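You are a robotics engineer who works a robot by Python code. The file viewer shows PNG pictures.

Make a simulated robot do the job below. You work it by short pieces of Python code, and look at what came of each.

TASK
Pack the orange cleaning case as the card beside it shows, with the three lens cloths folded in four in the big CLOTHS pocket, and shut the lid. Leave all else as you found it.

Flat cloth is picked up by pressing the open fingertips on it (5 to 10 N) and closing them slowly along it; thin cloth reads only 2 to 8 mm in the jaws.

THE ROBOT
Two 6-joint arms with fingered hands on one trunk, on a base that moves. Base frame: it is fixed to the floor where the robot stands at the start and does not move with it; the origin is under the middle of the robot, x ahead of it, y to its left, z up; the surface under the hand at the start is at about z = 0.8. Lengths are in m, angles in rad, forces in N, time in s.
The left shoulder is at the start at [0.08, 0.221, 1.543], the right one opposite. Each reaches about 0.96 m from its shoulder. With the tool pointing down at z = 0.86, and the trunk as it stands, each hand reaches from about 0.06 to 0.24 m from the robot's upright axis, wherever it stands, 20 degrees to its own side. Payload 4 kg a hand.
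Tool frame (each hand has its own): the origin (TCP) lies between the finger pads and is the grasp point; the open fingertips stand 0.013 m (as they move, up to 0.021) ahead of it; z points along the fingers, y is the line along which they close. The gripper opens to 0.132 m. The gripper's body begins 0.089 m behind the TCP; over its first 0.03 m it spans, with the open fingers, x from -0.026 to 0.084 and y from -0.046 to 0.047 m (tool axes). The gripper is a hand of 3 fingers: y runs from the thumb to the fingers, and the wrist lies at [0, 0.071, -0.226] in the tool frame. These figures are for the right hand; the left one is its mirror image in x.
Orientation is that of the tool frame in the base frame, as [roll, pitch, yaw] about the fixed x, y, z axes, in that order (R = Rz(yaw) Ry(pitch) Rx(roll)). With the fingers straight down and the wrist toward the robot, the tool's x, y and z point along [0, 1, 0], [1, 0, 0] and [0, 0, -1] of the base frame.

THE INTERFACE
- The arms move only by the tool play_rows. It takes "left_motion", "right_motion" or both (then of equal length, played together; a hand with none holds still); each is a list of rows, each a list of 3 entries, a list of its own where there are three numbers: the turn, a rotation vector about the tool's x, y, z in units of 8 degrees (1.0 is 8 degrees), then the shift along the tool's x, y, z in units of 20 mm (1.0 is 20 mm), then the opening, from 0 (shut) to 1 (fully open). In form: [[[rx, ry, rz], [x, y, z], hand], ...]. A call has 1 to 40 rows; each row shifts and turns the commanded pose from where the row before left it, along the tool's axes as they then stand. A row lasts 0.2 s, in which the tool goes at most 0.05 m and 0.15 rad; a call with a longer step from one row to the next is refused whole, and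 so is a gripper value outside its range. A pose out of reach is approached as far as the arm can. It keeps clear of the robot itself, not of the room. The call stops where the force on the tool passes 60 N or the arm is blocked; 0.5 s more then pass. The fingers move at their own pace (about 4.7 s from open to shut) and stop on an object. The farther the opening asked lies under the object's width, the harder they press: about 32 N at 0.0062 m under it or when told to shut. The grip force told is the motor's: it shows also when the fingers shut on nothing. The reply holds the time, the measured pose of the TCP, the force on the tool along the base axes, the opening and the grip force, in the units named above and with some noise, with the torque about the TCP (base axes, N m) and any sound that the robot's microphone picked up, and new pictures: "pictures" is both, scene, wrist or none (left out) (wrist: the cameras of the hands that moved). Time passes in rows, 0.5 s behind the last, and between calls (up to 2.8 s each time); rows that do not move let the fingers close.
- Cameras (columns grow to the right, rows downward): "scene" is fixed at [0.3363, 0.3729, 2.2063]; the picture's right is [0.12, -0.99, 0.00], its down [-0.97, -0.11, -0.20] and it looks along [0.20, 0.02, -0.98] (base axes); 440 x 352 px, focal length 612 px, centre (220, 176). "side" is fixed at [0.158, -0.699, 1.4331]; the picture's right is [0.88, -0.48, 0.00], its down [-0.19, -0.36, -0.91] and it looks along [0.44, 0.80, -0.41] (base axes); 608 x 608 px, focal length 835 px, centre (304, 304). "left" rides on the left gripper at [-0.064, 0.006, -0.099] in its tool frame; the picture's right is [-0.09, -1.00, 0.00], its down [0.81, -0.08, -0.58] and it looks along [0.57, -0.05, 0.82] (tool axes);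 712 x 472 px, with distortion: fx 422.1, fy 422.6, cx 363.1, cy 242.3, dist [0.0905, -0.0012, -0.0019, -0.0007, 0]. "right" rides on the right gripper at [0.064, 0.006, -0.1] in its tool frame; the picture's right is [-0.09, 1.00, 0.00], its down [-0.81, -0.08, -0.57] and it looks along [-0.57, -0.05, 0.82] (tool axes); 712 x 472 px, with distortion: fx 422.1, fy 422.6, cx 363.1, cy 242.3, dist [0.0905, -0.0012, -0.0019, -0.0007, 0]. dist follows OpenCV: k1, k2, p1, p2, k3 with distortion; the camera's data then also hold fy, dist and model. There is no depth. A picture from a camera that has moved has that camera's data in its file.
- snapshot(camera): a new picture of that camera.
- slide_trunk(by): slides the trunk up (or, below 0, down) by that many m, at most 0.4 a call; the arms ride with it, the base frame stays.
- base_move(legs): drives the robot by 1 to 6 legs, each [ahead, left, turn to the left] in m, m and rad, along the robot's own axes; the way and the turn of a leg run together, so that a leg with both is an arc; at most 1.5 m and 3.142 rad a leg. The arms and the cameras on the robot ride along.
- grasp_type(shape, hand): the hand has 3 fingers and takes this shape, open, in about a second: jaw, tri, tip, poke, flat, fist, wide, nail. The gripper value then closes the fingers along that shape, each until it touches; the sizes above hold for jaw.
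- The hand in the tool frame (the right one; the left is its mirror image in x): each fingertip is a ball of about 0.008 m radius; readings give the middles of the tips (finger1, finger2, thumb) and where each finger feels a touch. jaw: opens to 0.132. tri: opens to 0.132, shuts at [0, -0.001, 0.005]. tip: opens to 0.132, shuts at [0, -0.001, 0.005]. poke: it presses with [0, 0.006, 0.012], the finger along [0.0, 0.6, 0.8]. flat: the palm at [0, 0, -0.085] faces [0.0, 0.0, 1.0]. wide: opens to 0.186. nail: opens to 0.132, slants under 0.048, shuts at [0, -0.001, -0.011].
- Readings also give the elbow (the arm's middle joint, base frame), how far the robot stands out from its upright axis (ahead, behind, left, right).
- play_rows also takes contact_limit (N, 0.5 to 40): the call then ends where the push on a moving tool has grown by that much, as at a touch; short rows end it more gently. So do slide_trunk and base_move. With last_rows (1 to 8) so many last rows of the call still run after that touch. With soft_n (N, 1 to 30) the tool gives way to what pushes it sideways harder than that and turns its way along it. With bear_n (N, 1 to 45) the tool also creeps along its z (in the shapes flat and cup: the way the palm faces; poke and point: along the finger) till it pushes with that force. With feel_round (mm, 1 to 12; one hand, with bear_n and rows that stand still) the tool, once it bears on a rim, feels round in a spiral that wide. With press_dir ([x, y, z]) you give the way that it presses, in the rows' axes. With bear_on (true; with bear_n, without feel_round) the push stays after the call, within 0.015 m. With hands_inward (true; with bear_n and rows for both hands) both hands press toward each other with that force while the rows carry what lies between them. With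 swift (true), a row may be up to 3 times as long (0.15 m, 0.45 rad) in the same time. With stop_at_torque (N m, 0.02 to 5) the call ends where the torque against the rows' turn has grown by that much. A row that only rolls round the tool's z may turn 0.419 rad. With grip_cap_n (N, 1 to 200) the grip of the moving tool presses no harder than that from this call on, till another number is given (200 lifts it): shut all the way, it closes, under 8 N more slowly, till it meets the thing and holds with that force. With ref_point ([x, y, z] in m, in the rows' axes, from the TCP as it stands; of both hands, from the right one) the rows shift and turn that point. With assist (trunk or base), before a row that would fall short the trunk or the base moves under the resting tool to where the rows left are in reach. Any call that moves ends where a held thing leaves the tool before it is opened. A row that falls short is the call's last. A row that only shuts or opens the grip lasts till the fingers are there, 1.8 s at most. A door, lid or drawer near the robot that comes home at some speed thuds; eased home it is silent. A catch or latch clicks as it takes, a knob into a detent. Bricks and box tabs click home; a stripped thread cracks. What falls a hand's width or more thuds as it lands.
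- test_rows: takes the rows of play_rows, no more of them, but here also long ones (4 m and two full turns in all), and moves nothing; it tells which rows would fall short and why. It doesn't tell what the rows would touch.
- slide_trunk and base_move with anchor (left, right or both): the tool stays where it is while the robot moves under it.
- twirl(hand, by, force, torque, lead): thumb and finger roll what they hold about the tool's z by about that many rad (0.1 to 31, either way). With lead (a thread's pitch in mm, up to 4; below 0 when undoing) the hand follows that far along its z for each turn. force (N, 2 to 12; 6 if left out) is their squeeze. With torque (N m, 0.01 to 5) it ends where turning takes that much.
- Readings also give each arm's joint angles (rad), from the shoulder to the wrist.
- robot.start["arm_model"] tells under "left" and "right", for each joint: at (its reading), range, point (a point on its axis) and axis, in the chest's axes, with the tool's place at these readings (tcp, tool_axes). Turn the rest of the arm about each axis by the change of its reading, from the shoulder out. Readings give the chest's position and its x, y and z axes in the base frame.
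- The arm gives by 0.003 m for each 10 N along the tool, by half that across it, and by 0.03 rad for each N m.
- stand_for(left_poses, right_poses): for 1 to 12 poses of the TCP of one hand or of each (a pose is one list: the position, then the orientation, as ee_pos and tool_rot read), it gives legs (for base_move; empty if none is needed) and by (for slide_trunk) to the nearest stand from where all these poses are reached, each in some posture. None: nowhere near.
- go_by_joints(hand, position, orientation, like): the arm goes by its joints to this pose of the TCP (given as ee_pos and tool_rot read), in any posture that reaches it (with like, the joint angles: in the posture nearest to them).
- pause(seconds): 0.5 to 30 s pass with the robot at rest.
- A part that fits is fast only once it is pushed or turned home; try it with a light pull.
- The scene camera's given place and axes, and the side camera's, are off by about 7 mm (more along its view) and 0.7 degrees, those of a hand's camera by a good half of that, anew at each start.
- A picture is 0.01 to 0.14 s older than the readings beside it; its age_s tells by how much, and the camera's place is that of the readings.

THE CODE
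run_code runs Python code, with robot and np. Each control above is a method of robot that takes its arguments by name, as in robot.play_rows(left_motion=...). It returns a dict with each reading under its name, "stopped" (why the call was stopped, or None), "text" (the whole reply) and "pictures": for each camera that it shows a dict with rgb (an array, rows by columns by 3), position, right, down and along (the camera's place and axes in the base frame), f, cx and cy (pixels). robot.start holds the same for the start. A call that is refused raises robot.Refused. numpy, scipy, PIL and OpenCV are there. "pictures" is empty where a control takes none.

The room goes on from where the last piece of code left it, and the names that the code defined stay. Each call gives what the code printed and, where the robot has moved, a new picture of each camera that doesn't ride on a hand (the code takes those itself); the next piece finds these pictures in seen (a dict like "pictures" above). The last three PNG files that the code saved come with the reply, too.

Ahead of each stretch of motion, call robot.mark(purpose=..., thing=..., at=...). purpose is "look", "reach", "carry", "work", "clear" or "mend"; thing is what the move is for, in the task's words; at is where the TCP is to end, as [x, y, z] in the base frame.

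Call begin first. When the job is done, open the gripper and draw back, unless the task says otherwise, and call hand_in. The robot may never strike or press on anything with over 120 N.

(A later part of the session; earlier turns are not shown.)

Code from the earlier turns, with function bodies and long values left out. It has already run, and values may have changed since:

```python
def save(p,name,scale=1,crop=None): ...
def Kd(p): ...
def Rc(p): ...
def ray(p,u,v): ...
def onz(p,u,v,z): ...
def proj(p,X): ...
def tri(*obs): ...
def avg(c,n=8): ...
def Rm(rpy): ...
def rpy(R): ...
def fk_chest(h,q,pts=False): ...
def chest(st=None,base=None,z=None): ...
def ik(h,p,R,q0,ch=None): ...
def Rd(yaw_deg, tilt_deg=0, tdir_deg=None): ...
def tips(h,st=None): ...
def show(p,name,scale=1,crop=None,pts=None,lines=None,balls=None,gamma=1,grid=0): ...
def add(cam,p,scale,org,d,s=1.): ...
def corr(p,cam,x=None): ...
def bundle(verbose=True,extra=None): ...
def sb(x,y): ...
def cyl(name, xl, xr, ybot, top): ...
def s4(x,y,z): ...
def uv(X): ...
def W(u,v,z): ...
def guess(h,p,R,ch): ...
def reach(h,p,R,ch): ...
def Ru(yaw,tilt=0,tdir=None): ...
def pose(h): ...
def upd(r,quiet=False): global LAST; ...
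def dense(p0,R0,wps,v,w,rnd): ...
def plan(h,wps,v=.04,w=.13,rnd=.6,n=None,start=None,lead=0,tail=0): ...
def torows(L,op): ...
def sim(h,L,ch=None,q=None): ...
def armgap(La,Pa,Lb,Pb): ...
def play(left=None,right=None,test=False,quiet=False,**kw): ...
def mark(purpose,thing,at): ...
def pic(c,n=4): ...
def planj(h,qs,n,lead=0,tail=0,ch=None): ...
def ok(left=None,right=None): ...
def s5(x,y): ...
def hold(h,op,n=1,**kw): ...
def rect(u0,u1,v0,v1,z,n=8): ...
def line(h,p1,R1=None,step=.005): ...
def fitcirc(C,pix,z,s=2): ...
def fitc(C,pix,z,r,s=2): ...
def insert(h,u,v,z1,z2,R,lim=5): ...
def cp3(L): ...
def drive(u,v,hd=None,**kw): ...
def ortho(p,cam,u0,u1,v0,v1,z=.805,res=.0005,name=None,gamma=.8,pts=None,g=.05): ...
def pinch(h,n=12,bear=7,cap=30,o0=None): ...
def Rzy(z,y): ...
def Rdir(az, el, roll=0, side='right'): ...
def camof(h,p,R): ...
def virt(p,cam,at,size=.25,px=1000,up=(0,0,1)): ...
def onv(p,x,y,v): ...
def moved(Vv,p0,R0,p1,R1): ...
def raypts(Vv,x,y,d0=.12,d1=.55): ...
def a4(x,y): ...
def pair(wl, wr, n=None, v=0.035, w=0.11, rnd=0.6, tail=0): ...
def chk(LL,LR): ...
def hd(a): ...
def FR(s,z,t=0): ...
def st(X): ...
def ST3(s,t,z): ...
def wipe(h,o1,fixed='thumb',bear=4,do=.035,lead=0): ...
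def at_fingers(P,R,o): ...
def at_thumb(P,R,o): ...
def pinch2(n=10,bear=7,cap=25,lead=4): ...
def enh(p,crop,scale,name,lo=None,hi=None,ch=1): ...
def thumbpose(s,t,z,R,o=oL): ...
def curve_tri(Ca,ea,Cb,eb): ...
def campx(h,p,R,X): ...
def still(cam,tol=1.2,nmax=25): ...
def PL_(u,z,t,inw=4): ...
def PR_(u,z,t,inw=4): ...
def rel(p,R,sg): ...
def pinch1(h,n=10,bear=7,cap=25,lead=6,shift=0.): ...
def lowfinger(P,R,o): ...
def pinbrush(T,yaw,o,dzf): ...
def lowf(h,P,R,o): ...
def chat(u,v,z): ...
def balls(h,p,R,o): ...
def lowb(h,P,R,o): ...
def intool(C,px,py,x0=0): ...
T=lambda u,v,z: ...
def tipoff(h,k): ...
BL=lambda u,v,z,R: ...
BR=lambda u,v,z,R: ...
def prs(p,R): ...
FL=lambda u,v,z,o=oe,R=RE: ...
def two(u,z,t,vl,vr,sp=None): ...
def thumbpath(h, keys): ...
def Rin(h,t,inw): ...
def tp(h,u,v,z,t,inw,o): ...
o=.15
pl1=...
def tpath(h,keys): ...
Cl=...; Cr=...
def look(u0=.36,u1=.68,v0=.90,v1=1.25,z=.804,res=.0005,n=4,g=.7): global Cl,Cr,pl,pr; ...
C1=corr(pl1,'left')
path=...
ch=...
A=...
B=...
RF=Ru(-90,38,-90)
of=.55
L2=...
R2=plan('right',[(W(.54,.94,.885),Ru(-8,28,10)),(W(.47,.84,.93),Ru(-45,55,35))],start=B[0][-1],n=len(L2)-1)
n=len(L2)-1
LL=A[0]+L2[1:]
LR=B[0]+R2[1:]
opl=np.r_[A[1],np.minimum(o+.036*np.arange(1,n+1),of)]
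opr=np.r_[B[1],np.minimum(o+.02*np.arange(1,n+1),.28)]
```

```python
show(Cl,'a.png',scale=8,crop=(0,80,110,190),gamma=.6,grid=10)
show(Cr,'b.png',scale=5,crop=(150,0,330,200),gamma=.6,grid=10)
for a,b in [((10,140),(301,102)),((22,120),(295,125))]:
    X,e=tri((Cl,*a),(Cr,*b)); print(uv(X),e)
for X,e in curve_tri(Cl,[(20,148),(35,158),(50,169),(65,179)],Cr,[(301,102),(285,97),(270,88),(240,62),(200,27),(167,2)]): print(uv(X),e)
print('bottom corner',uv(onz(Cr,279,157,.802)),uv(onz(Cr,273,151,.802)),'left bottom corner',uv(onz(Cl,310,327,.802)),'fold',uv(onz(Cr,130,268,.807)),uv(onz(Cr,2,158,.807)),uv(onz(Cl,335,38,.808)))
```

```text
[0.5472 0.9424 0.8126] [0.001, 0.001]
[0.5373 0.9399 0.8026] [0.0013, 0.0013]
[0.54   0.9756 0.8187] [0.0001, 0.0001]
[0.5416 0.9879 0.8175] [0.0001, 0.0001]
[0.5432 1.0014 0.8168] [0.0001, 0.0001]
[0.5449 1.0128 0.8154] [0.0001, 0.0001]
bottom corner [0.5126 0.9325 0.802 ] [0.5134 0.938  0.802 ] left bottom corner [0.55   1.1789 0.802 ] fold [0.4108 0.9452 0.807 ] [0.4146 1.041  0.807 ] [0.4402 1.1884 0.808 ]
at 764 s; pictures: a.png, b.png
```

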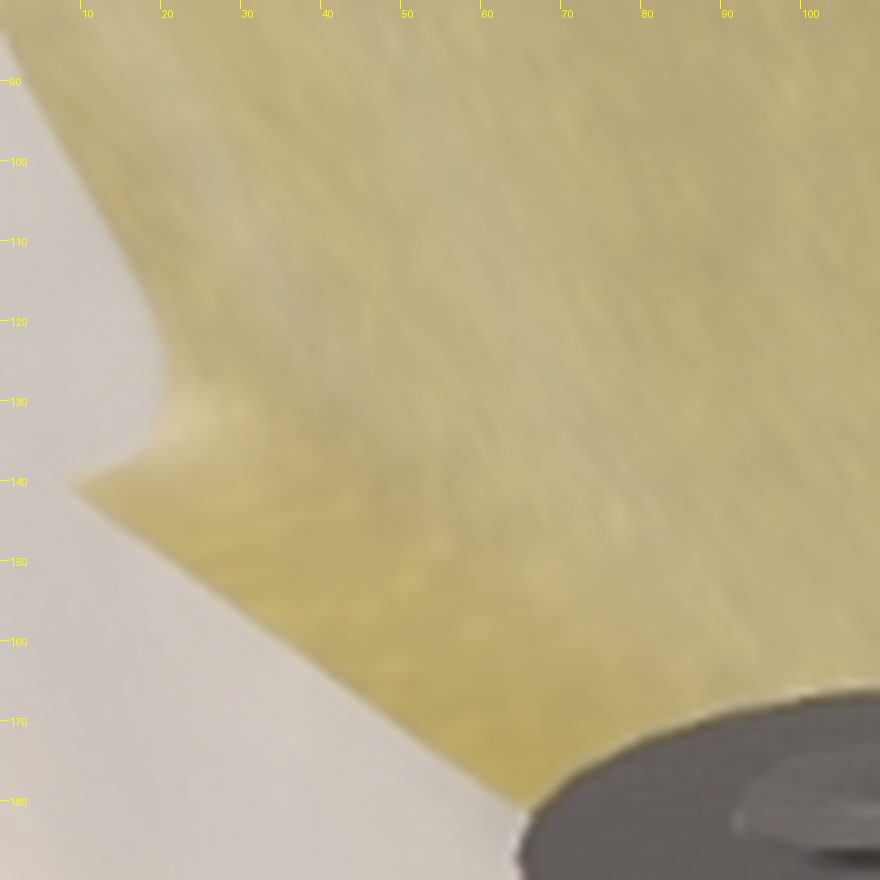

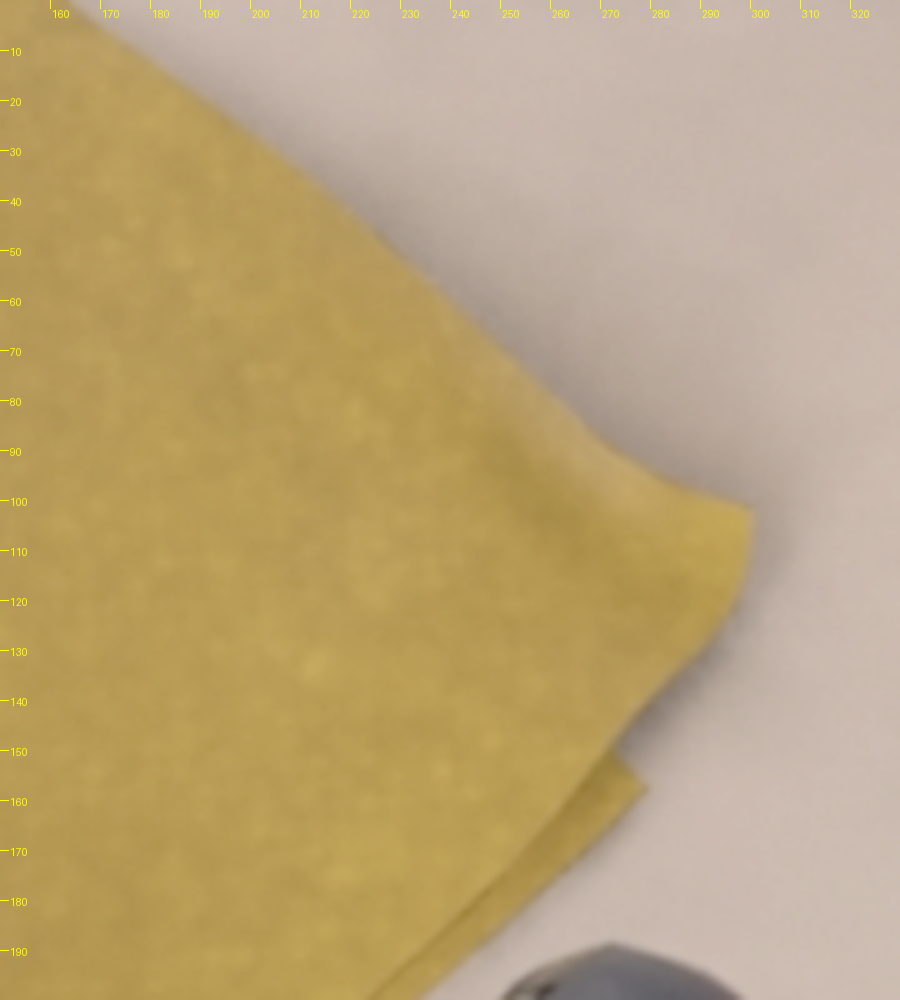

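```python
ch=chat(-.005,1.058,1.523)
for t in (0,3,6): print(t,reach('right',*tp('right',.524,.972,.8115,t,0,.2),ch))
print([float(round(reach('right',W(u,.968,z),Ru(0,t,0),ch)[1],2)) for u,z,t in [(.52,.845,10),(.49,.865,18),(.478,.845,14),(.48,.823,8)]])
```

```text
0 (None, -1)
3 (None, -1)
6 (array([-0.2522,  0.6626,  0.    ,  0.3908,  0.1409, -1.6329,  0.2214]), np.float64(0.14080463664050352))
[0.14, 0.13, 0.13, 0.14]
at 764 s; pictures: none, as the robot has not moved
```

```python
mark('mend','yellow lens cloth',W(.54,.972,.818))
upd(robot.slide_trunk(by=-.018),True)
RF=Ru(-94,38,-94); RG=Ru(-6,7,-6); og=.18
Rt=lambda u,v,z,R=RG,o=og:(at_thumb(W(u,v,z),R,o),R)
R2=plan('right',[(W(.52,.94,.885),Ru(-15,25,10)),Rt(.523,.972,.842),Rt(.524,.972,.8135)+(.012,)],v=.03,w=.12)
n=len(R2)-1
L2=plan('left',[(at_fingers(W(.494,1.164,.8125),RF,of),RF)],n=n,tail=n-5); chk(L2,R2)
opr=np.interp(np.arange(n),[0,4],[.26,og])
if ok(left=(L2,of),right=(R2,opr)):
    r=play(left=(L2,of),right=(R2,opr))
    print([uv(t) for t in tips('left')],[uv(t) for t in tips('right')])
    still('right'); look()
```

```text
left rows 15 maxerr 0.0000 minmargin 0.78 at 0 min elbow 0.94 q [ 0.02  0.25  0.    0.94 -0.04 -1.19 -1.64]
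right rows 15 maxerr 0.0000 minmargin 0.17 at 10 min elbow 0.51 q [-0.24  0.6   0.    0.51  0.19 -1.66  0.31]
armgap 0.239 tcp dist 0.239..0.384
t 768.4 stopped: None
  left xyz [0.1951 1.286  0.7886] uv [0.4962 1.2023 0.7886] yaw -94.1 z [ 0.105 -0.608 -0.787] F [0.2, 0.4, -0.7] w 0.0721 g 0.1
  right xyz [0.2973 1.072  0.8191] uv [0.5444 0.9701 0.8191] yaw -5.8 z [ 0.121  0.015 -0.992] F [0.2, 0.1, -0.4] w 0.0233 g 0.0
  | left joints allow a turn about the tool's z of: [1.047, -0.873]
  | right joints allow a turn about the tool's z of: [2.618, -3.491]
[array([0.4813, 1.1648, 0.8111]), array([0.5055, 1.165 , 0.8115]), array([0.4986, 1.2356, 0.757 ])] [array([0.5666, 0.9796, 0.8166]), array([0.5633, 0.9553, 0.8173]), array([0.5242, 0.9727, 0.8126])]
right still after 0 7.7
at 768 s; pictures: scene, side, a.png, b.png, c.png
```

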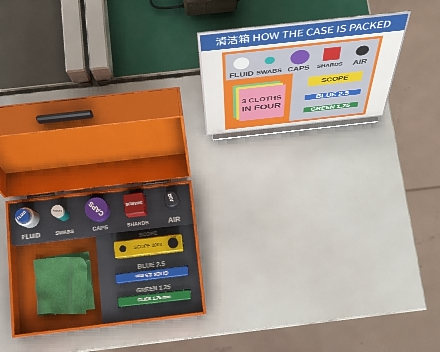

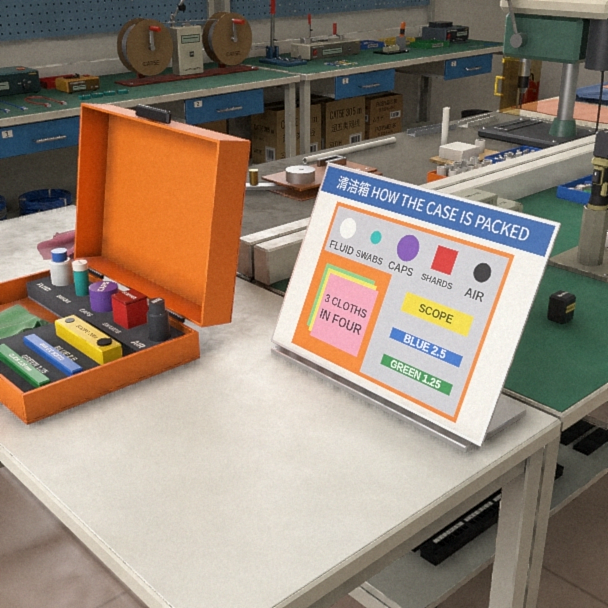

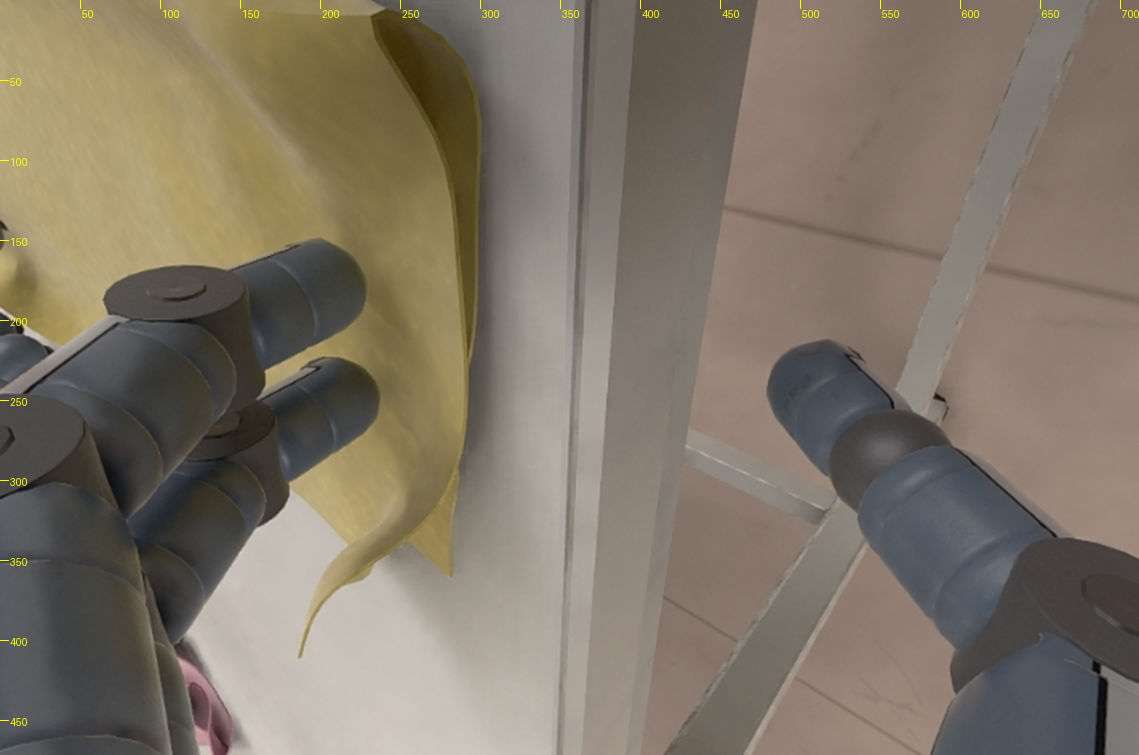

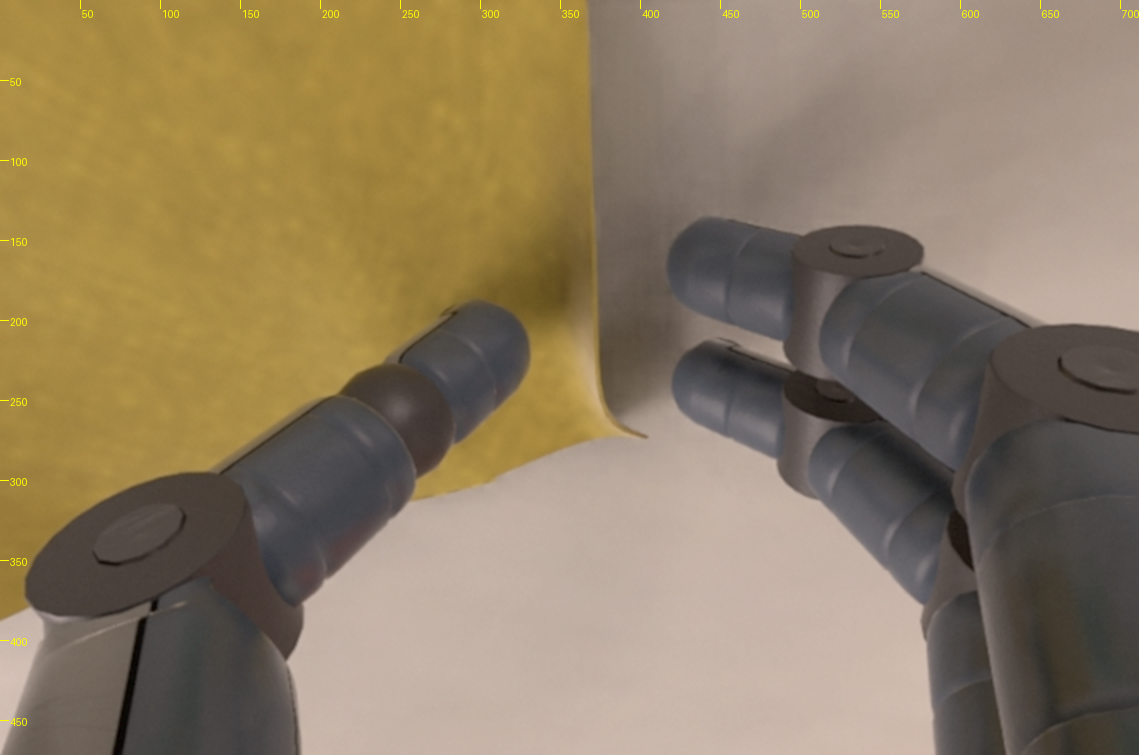

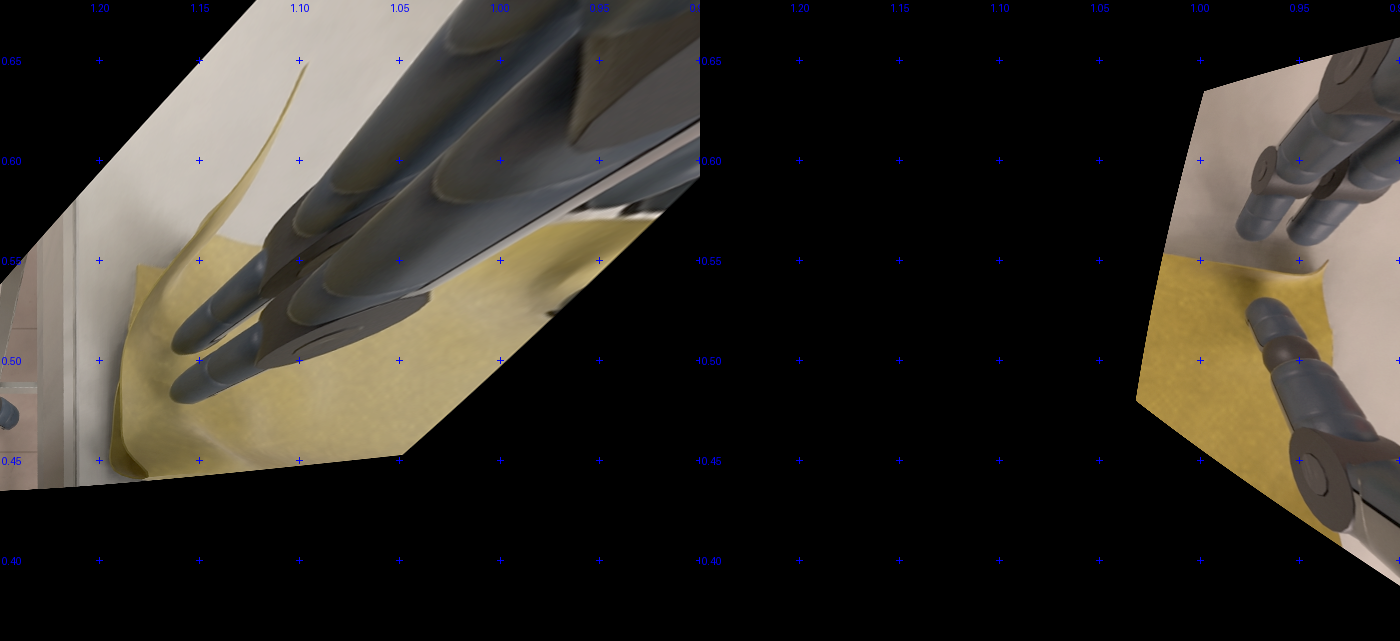

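```python
op=np.r_[.18,.14,.10,.06,.02,0,0,0]; zz=np.r_[.8115,.8112,.8112,.8112,.8115,.8125,.8135,.815]
R2=[pose('right')]+[Rt(.524,.972,z,RG,x) for x,z in zip(op,zz)]
pL=pose('left'); L2=[pL]+[(pL[0]-[0,0,.0022],pL[1])]*len(op)
r=play(left=(L2,of),right=(R2,op),grip_cap_n=25)
pr=pic('right',3); show(corr(pr,'right'),'d.png',scale=3,crop=(200,100,560,370),gamma=.6,grid=20)
w=r['right_opening'] if 'right_opening' in r else None; print([k for k in r if 'open' in k])
```

```text
t 770.6 stopped: None
  left xyz [0.1955 1.2862 0.7869] uv [0.4967 1.2024 0.7869] yaw -94.1 z [ 0.105 -0.608 -0.787] F [0.0, 0.4, -1.0] w 0.0721 g 0.0
  right xyz [0.2855 1.07   0.8204] uv [0.5325 0.971  0.8204] yaw -6.3 z [ 0.119  0.016 -0.993] F [0.7, -0.4, -1.2] w 0.0 g 25.3
  | left joints allow a turn about the tool's z of: [1.047, -0.873]
  | right joints allow a turn about the tool's z of: [2.618, -3.491]
[]
at 771 s; pictures: scene, side, d.png
```

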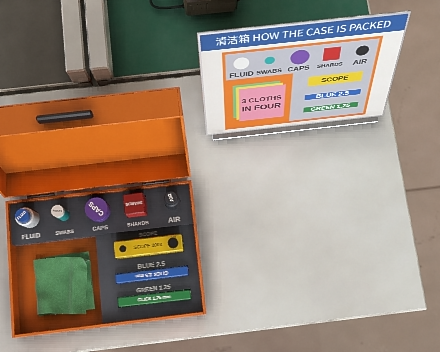

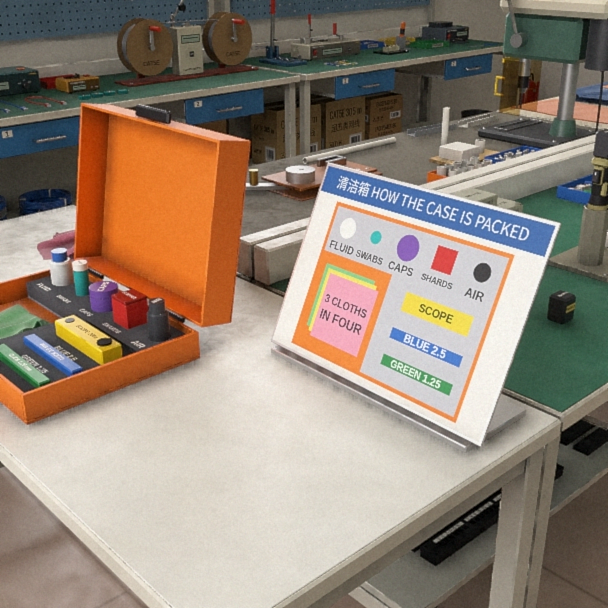

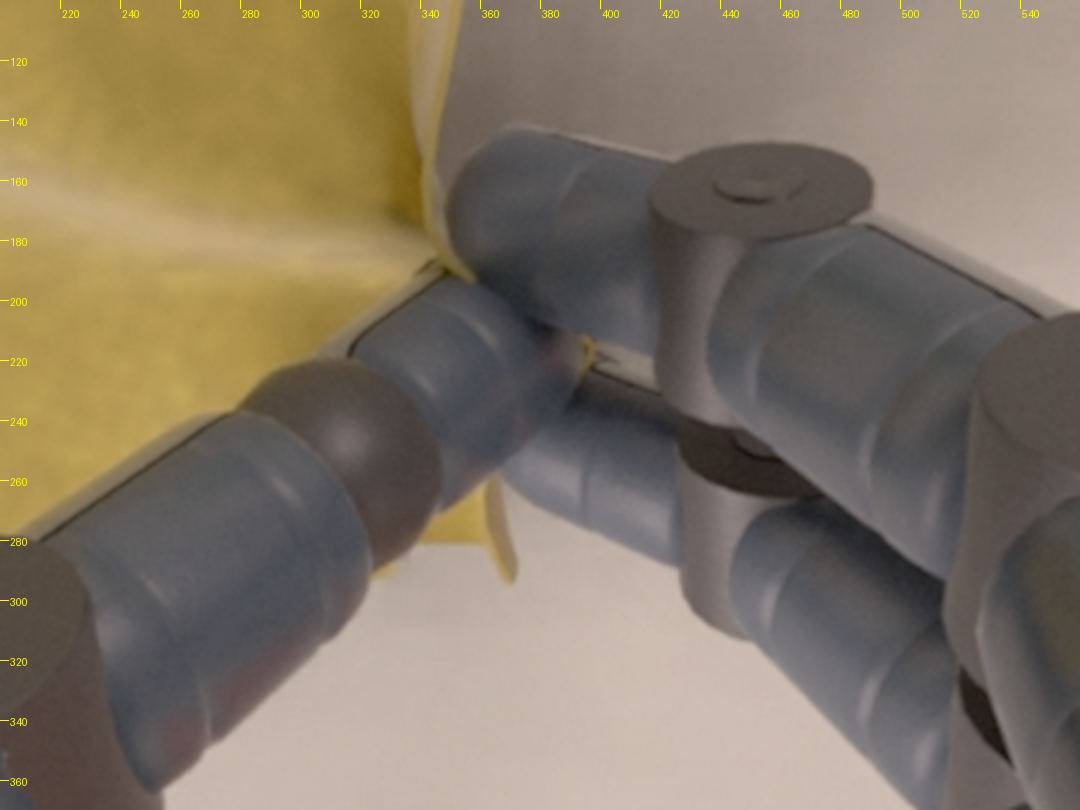

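```python
R2=plan('right',[(W(.527,.971,.835),Ru(-6,10,-6)),(W(.508,.970,.852),Ru(-6,14,-6))],v=.01,w=.06,lead=1); n=len(R2)-1
pL=pose('left'); L2=[pL]+[(pL[0]-[0,0,.0016],pL[1])]*n
if ok(left=(L2,of),right=R2):
    r=play(left=(L2,of),right=R2)
    still('right'); look()
```

```text
t 772.8 stopped: None
  left xyz [0.1955 1.2856 0.7854] uv [0.4965 1.2019 0.7854] yaw -94.1 z [ 0.105 -0.609 -0.786] F [0.3, 0.1, 0.7] w 0.0721 g 0.0
  right xyz [0.2621 1.0632 0.8525] uv [0.5081 0.97   0.8525] yaw -5.9 z [ 0.244  0.036 -0.969] F [0.6, -0.3, -0.9] w 0.0 g 24.8
  | left joints allow a turn about the tool's z of: [1.047, -0.698]
  | right joints allow a turn about the tool's z of: [2.618, -3.491]
right still after 0 7.4
at 773 s; pictures: scene, side, a.png, b.png, c.png
```

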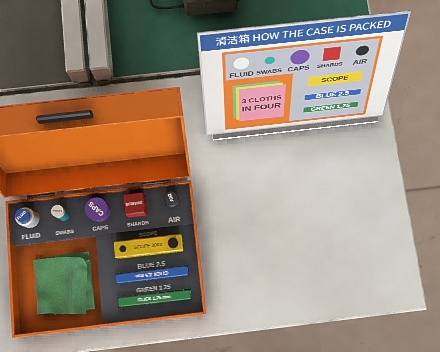

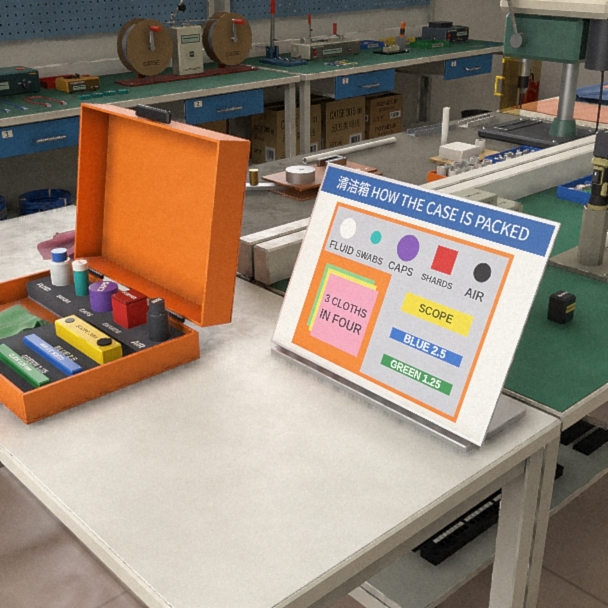

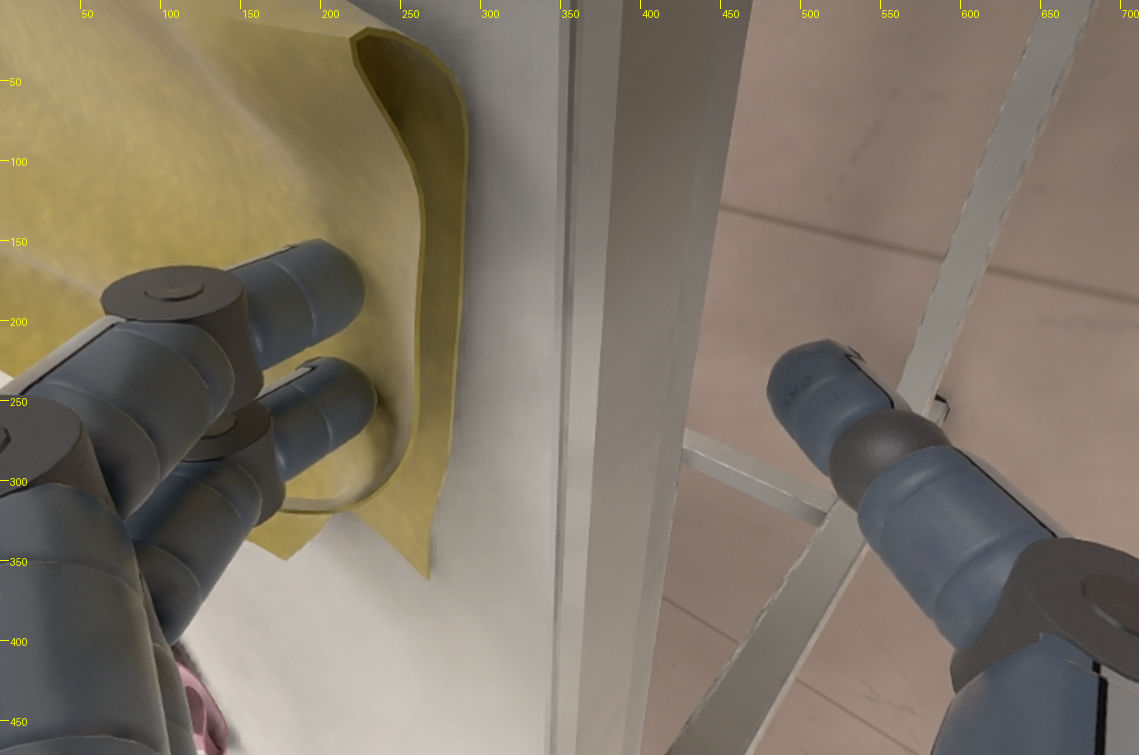

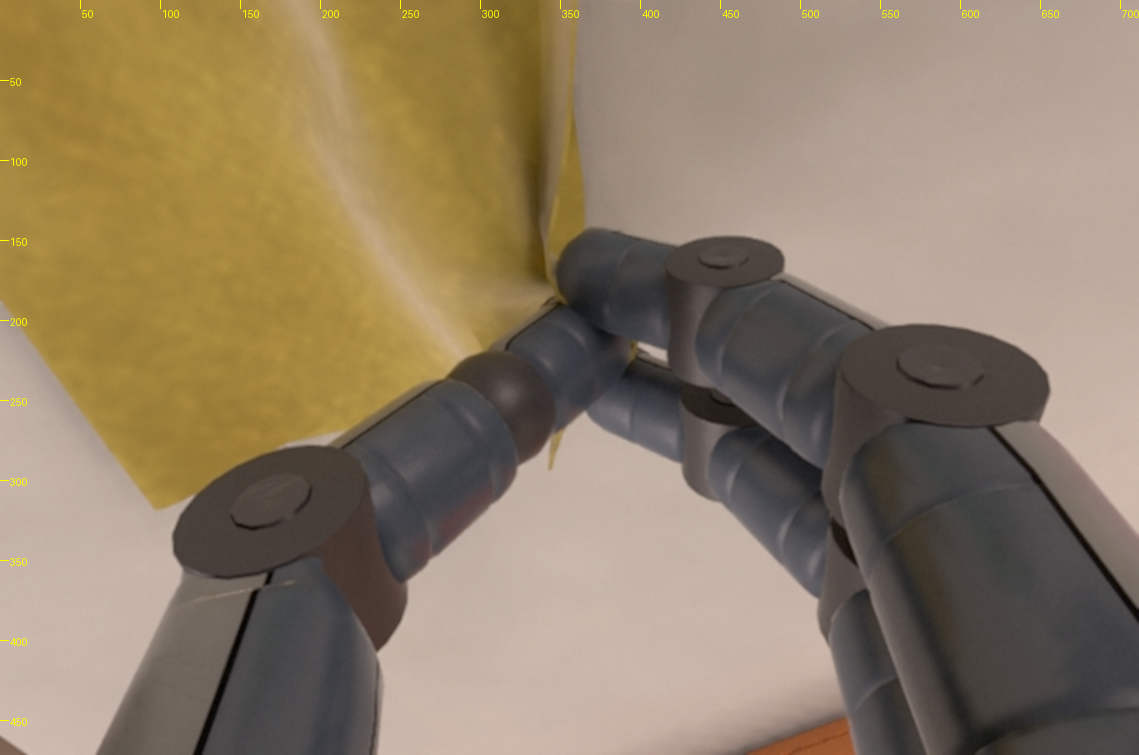

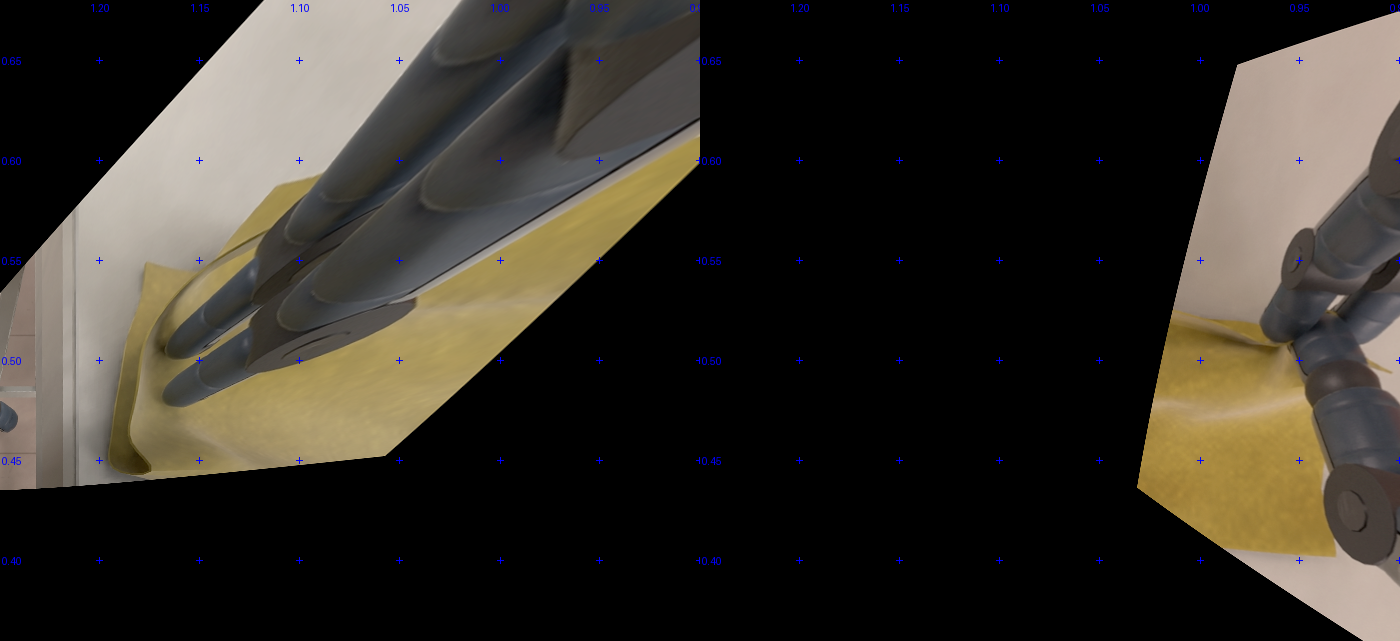

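```python
R2=plan('right',[(W(.492,.971,.842),Ru(-6,12,-6)),(W(.493,.971,.8215),Ru(-6,7,-6))],v=.01,w=.06)
if ok(right=R2):
    r=play(right=R2)
    still('right'); look()
```

```text
t 775.2 stopped: None
  left xyz [0.1954 1.2857 0.7856] uv [0.4964 1.202  0.7856] yaw -94.1 z [ 0.105 -0.609 -0.786] F [0.4, 0.2, 1.0] w 0.0724 g 0.1
  right xyz [0.2468 1.0603 0.8215] uv [0.4926 0.9708 0.8215] yaw -5.9 z [ 0.115  0.016 -0.993] F [0.3, -1.0, -0.8] w 0.0 g 24.5
  | right joints allow a turn about the tool's z of: [2.618, -3.491]
right still after 2 6.7
at 775 s; pictures: scene, side, a.png, b.png, c.png
```

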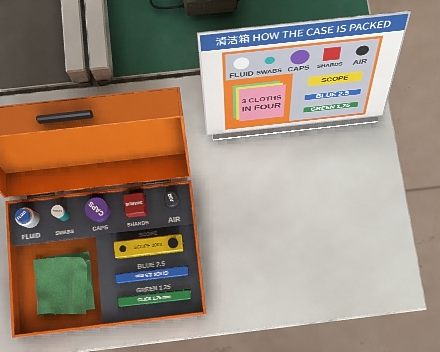

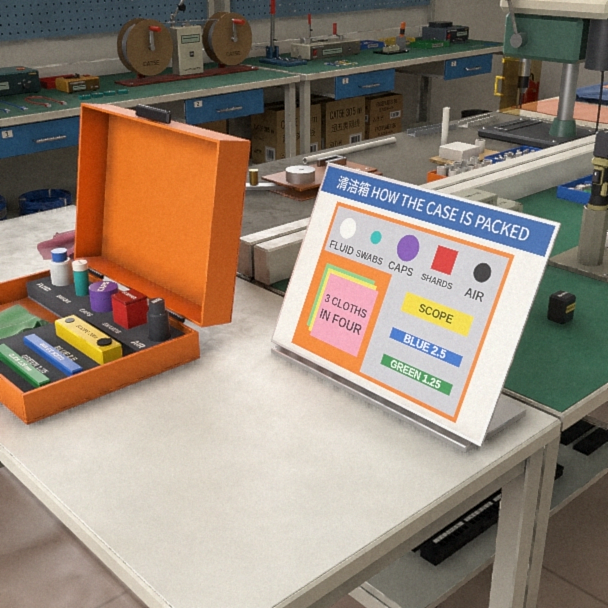

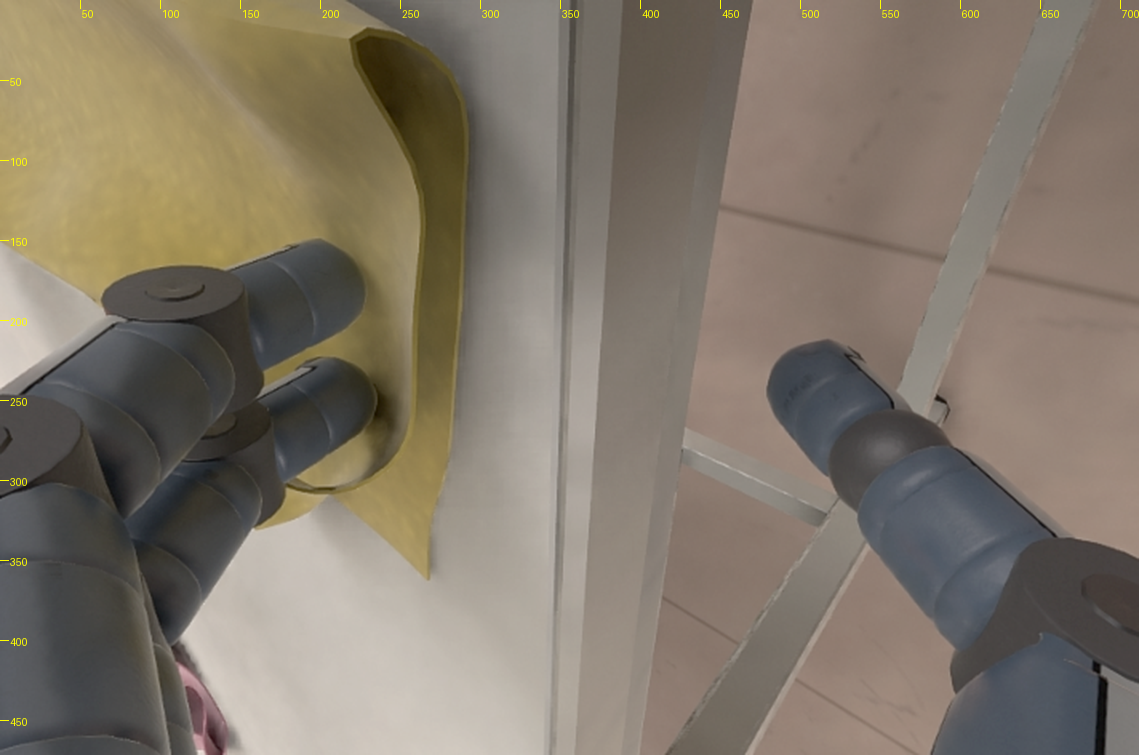

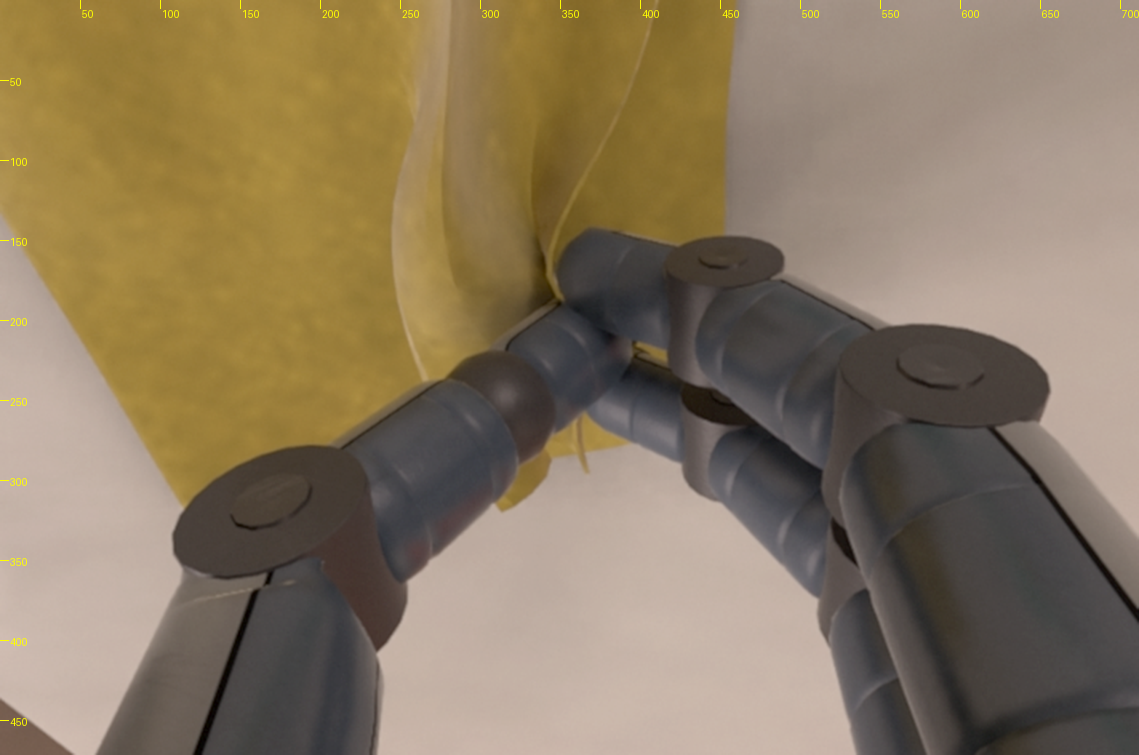

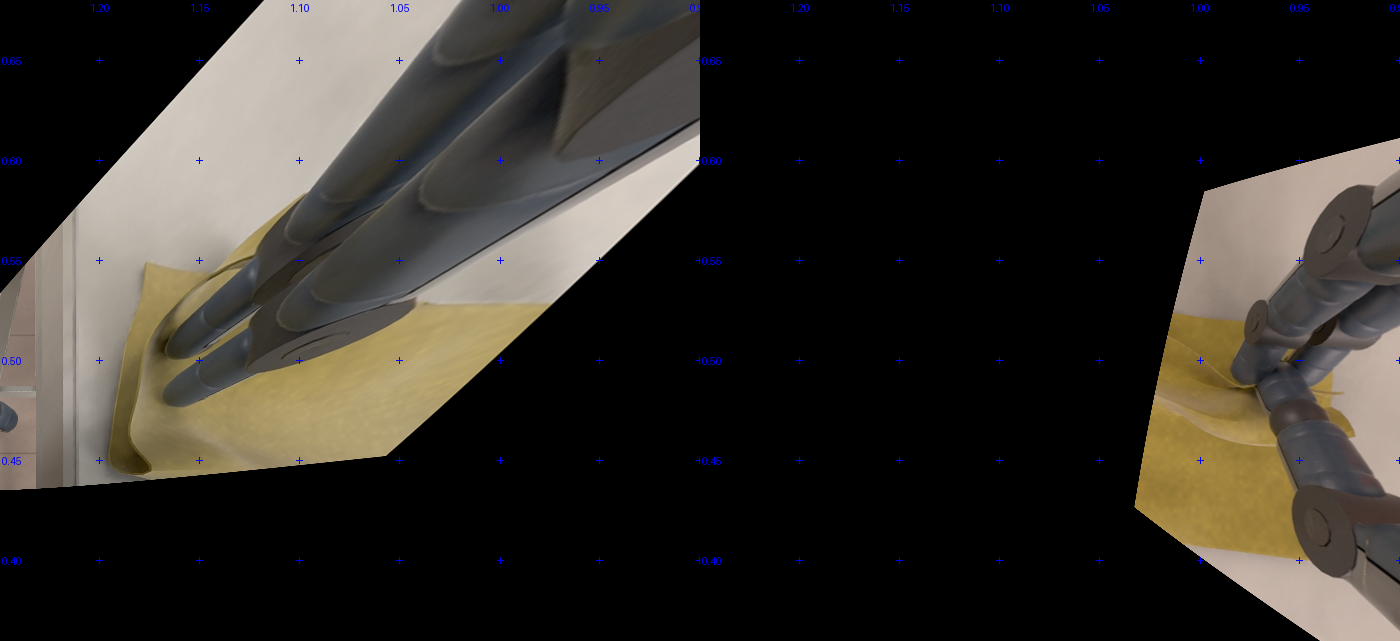

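```python
Rq=Ru(-6,7,-6)
keys=[(.492,.971,.822,0),(.499,.971,.821,0),(.505,.971,.819,0),(.507,.971,.8175,0),(.507,.971,.817,.04),(.507,.971,.817,.08),(.507,.971,.817,.12),(.507,.971,.818,.16),(.507,.971,.822,.20),(.506,.968,.832,.24)]
L=[pose('right')]+[(at_thumb(W(u,v,z),Rq,x),Rq) for u,v,z,x in keys]; op=[k[3] for k in keys]
L2=plan('right',[(W(.52,.95,.885),Ru(-12,25,10)),(W(.47,.86,.925),Ru(-45,58,45))],start=L[-1],v=.035,w=.12)
L=L+L2[1:]; op=np.r_[op,[.28]*(len(L2)-1)]
if ok(right=(L,op)):
    mark('clear','yellow lens cloth',L[-1][0])
    r=play(right=(L,op))
    still('right'); look()
```

```text
t 780.5 stopped: None
  left xyz [0.1954 1.2856 0.7856] uv [0.4964 1.2019 0.7856] yaw -94.1 z [ 0.105 -0.609 -0.786] F [0.4, 0.2, 1.4] w 0.0727 g 0.1
  right xyz [0.2503 0.9469 0.9251] uv [0.4689 0.8599 0.9251] yaw -45.1 z [ 0.441  0.725 -0.528] F [-0.5, -0.8, -0.4] w 0.0369 g 0.1
  | right joints allow a turn about the tool's z of: [2.793, -2.967]
right still after 0 6.2
at 781 s; pictures: scene, side, a.png, b.png, c.png
```

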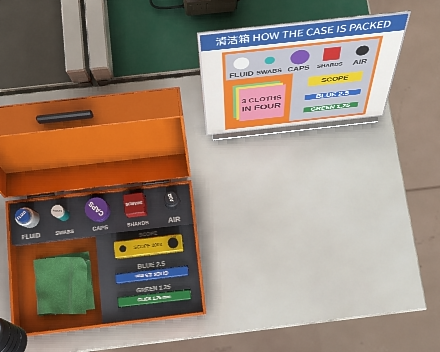

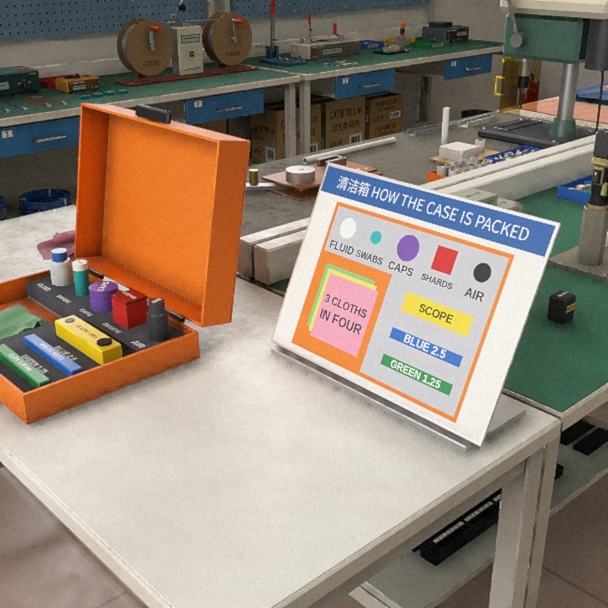

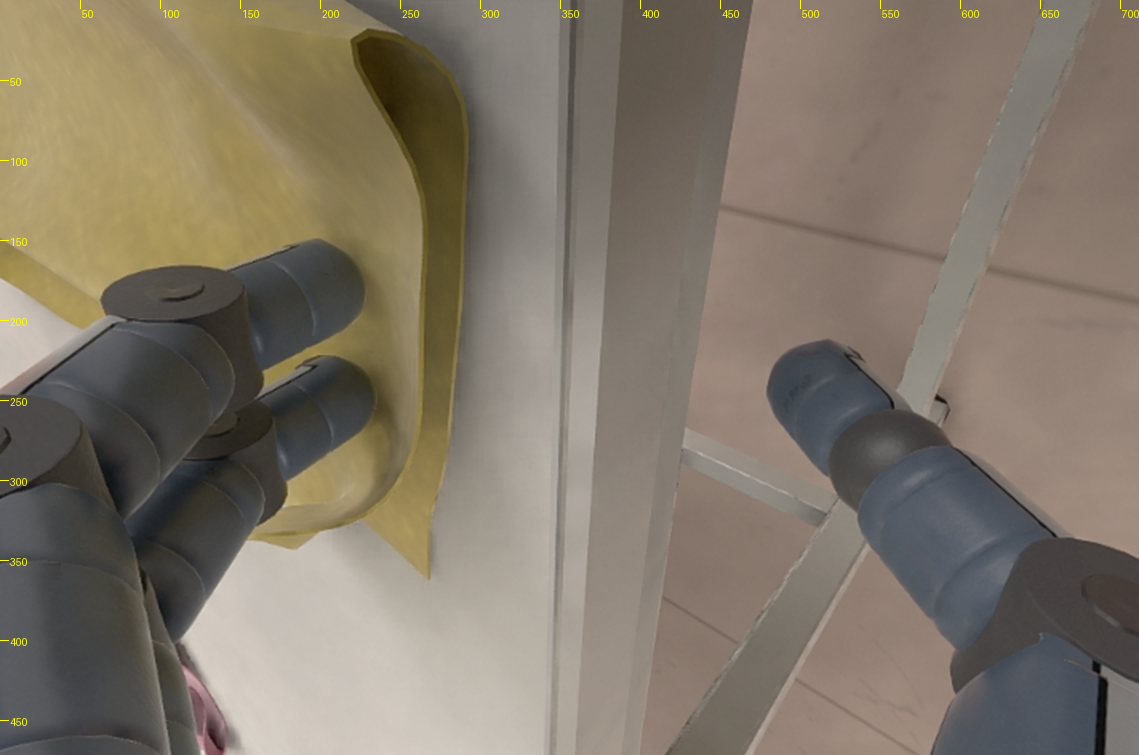

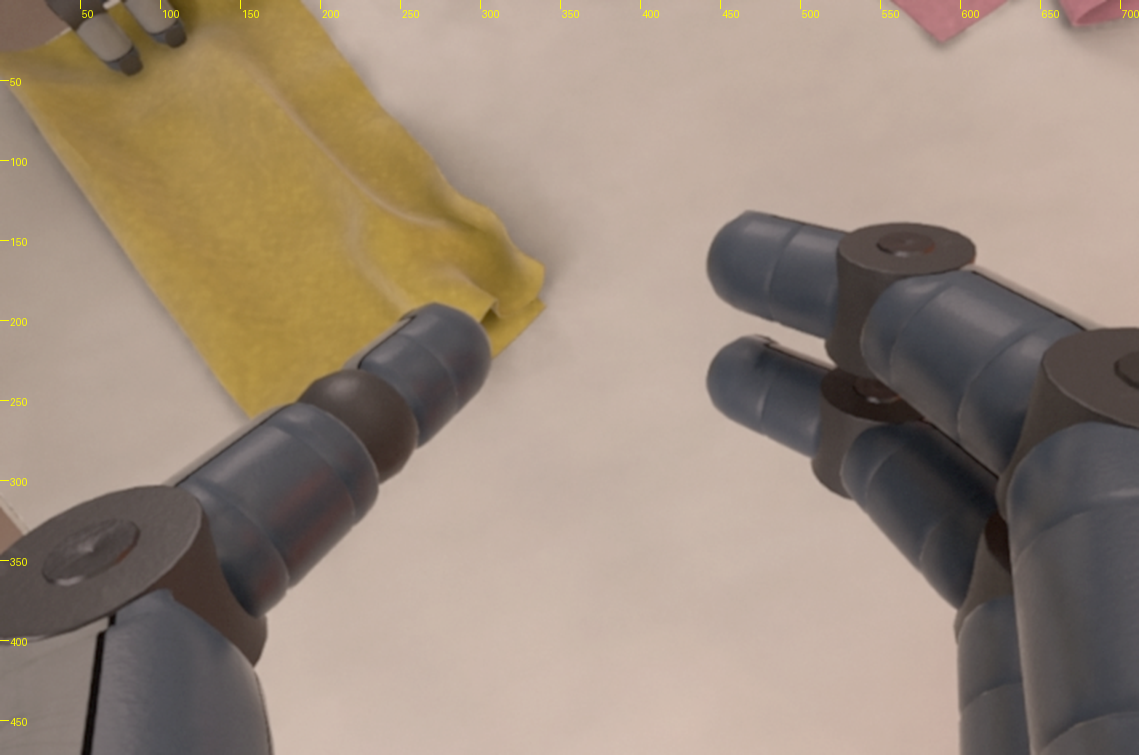

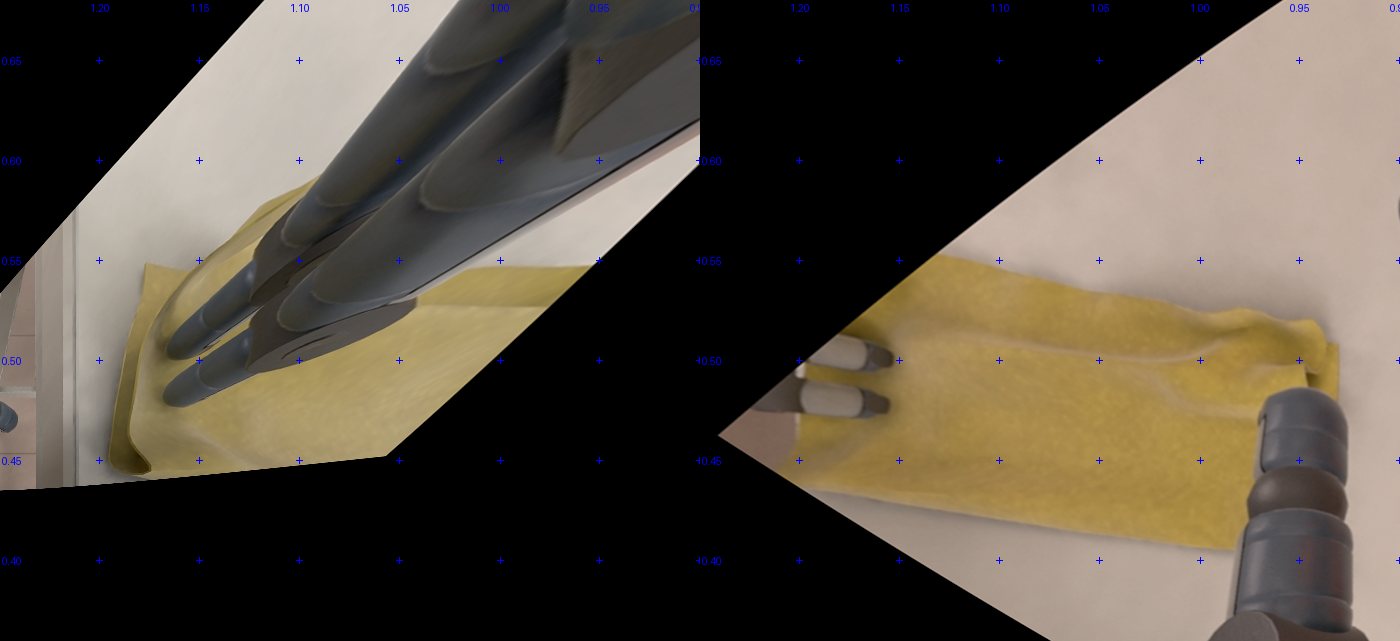

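```python
F2=lambda u,v,z,o=of,R=RF:(at_fingers(W(u,v,z),R,o),R)
print([uv(t) for t in tips('left')])
L=[pose('left')]+[F2(*k) for k in [(.494,1.164,.8125),(.499,1.160,.8135),(.508,1.159,.8135),(.518,1.161,.8130),(.527,1.165,.8125),(.534,1.170,.8115),(.536,1.172,.8095)]]
if ok(left=(L,of)):
    mark('work','yellow lens cloth',L[-1][0])
    r=play(left=(L,of)); print([uv(t) for t in tips('left')])
    still('left'); look()
```

```text
[array([0.482 , 1.165 , 0.8088]), array([0.5057, 1.1628, 0.8075]), array([0.4988, 1.2351, 0.754 ])]
t 782.4 stopped: None
  left xyz [0.235  1.3027 0.7863] uv [0.539  1.209  0.7863] yaw -94.1 z [ 0.105 -0.608 -0.787] F [-0.1, -0.1, -0.7] w 0.0719 g 0.1
  right xyz [0.2504 0.9469 0.9251] uv [0.469  0.8598 0.9251] yaw -45.1 z [ 0.44   0.725 -0.53 ] F [-0.4, -1.0, -0.2] w 0.0369 g 0.1
  | left joints allow a turn about the tool's z of: [1.047, -0.349]
[array([0.5246, 1.1721, 0.8095]), array([0.5486, 1.1715, 0.8091]), array([0.5413, 1.2423, 0.7547])]
left still after 5 3.4
at 782 s; pictures: scene, side, a.png, b.png, c.png
```

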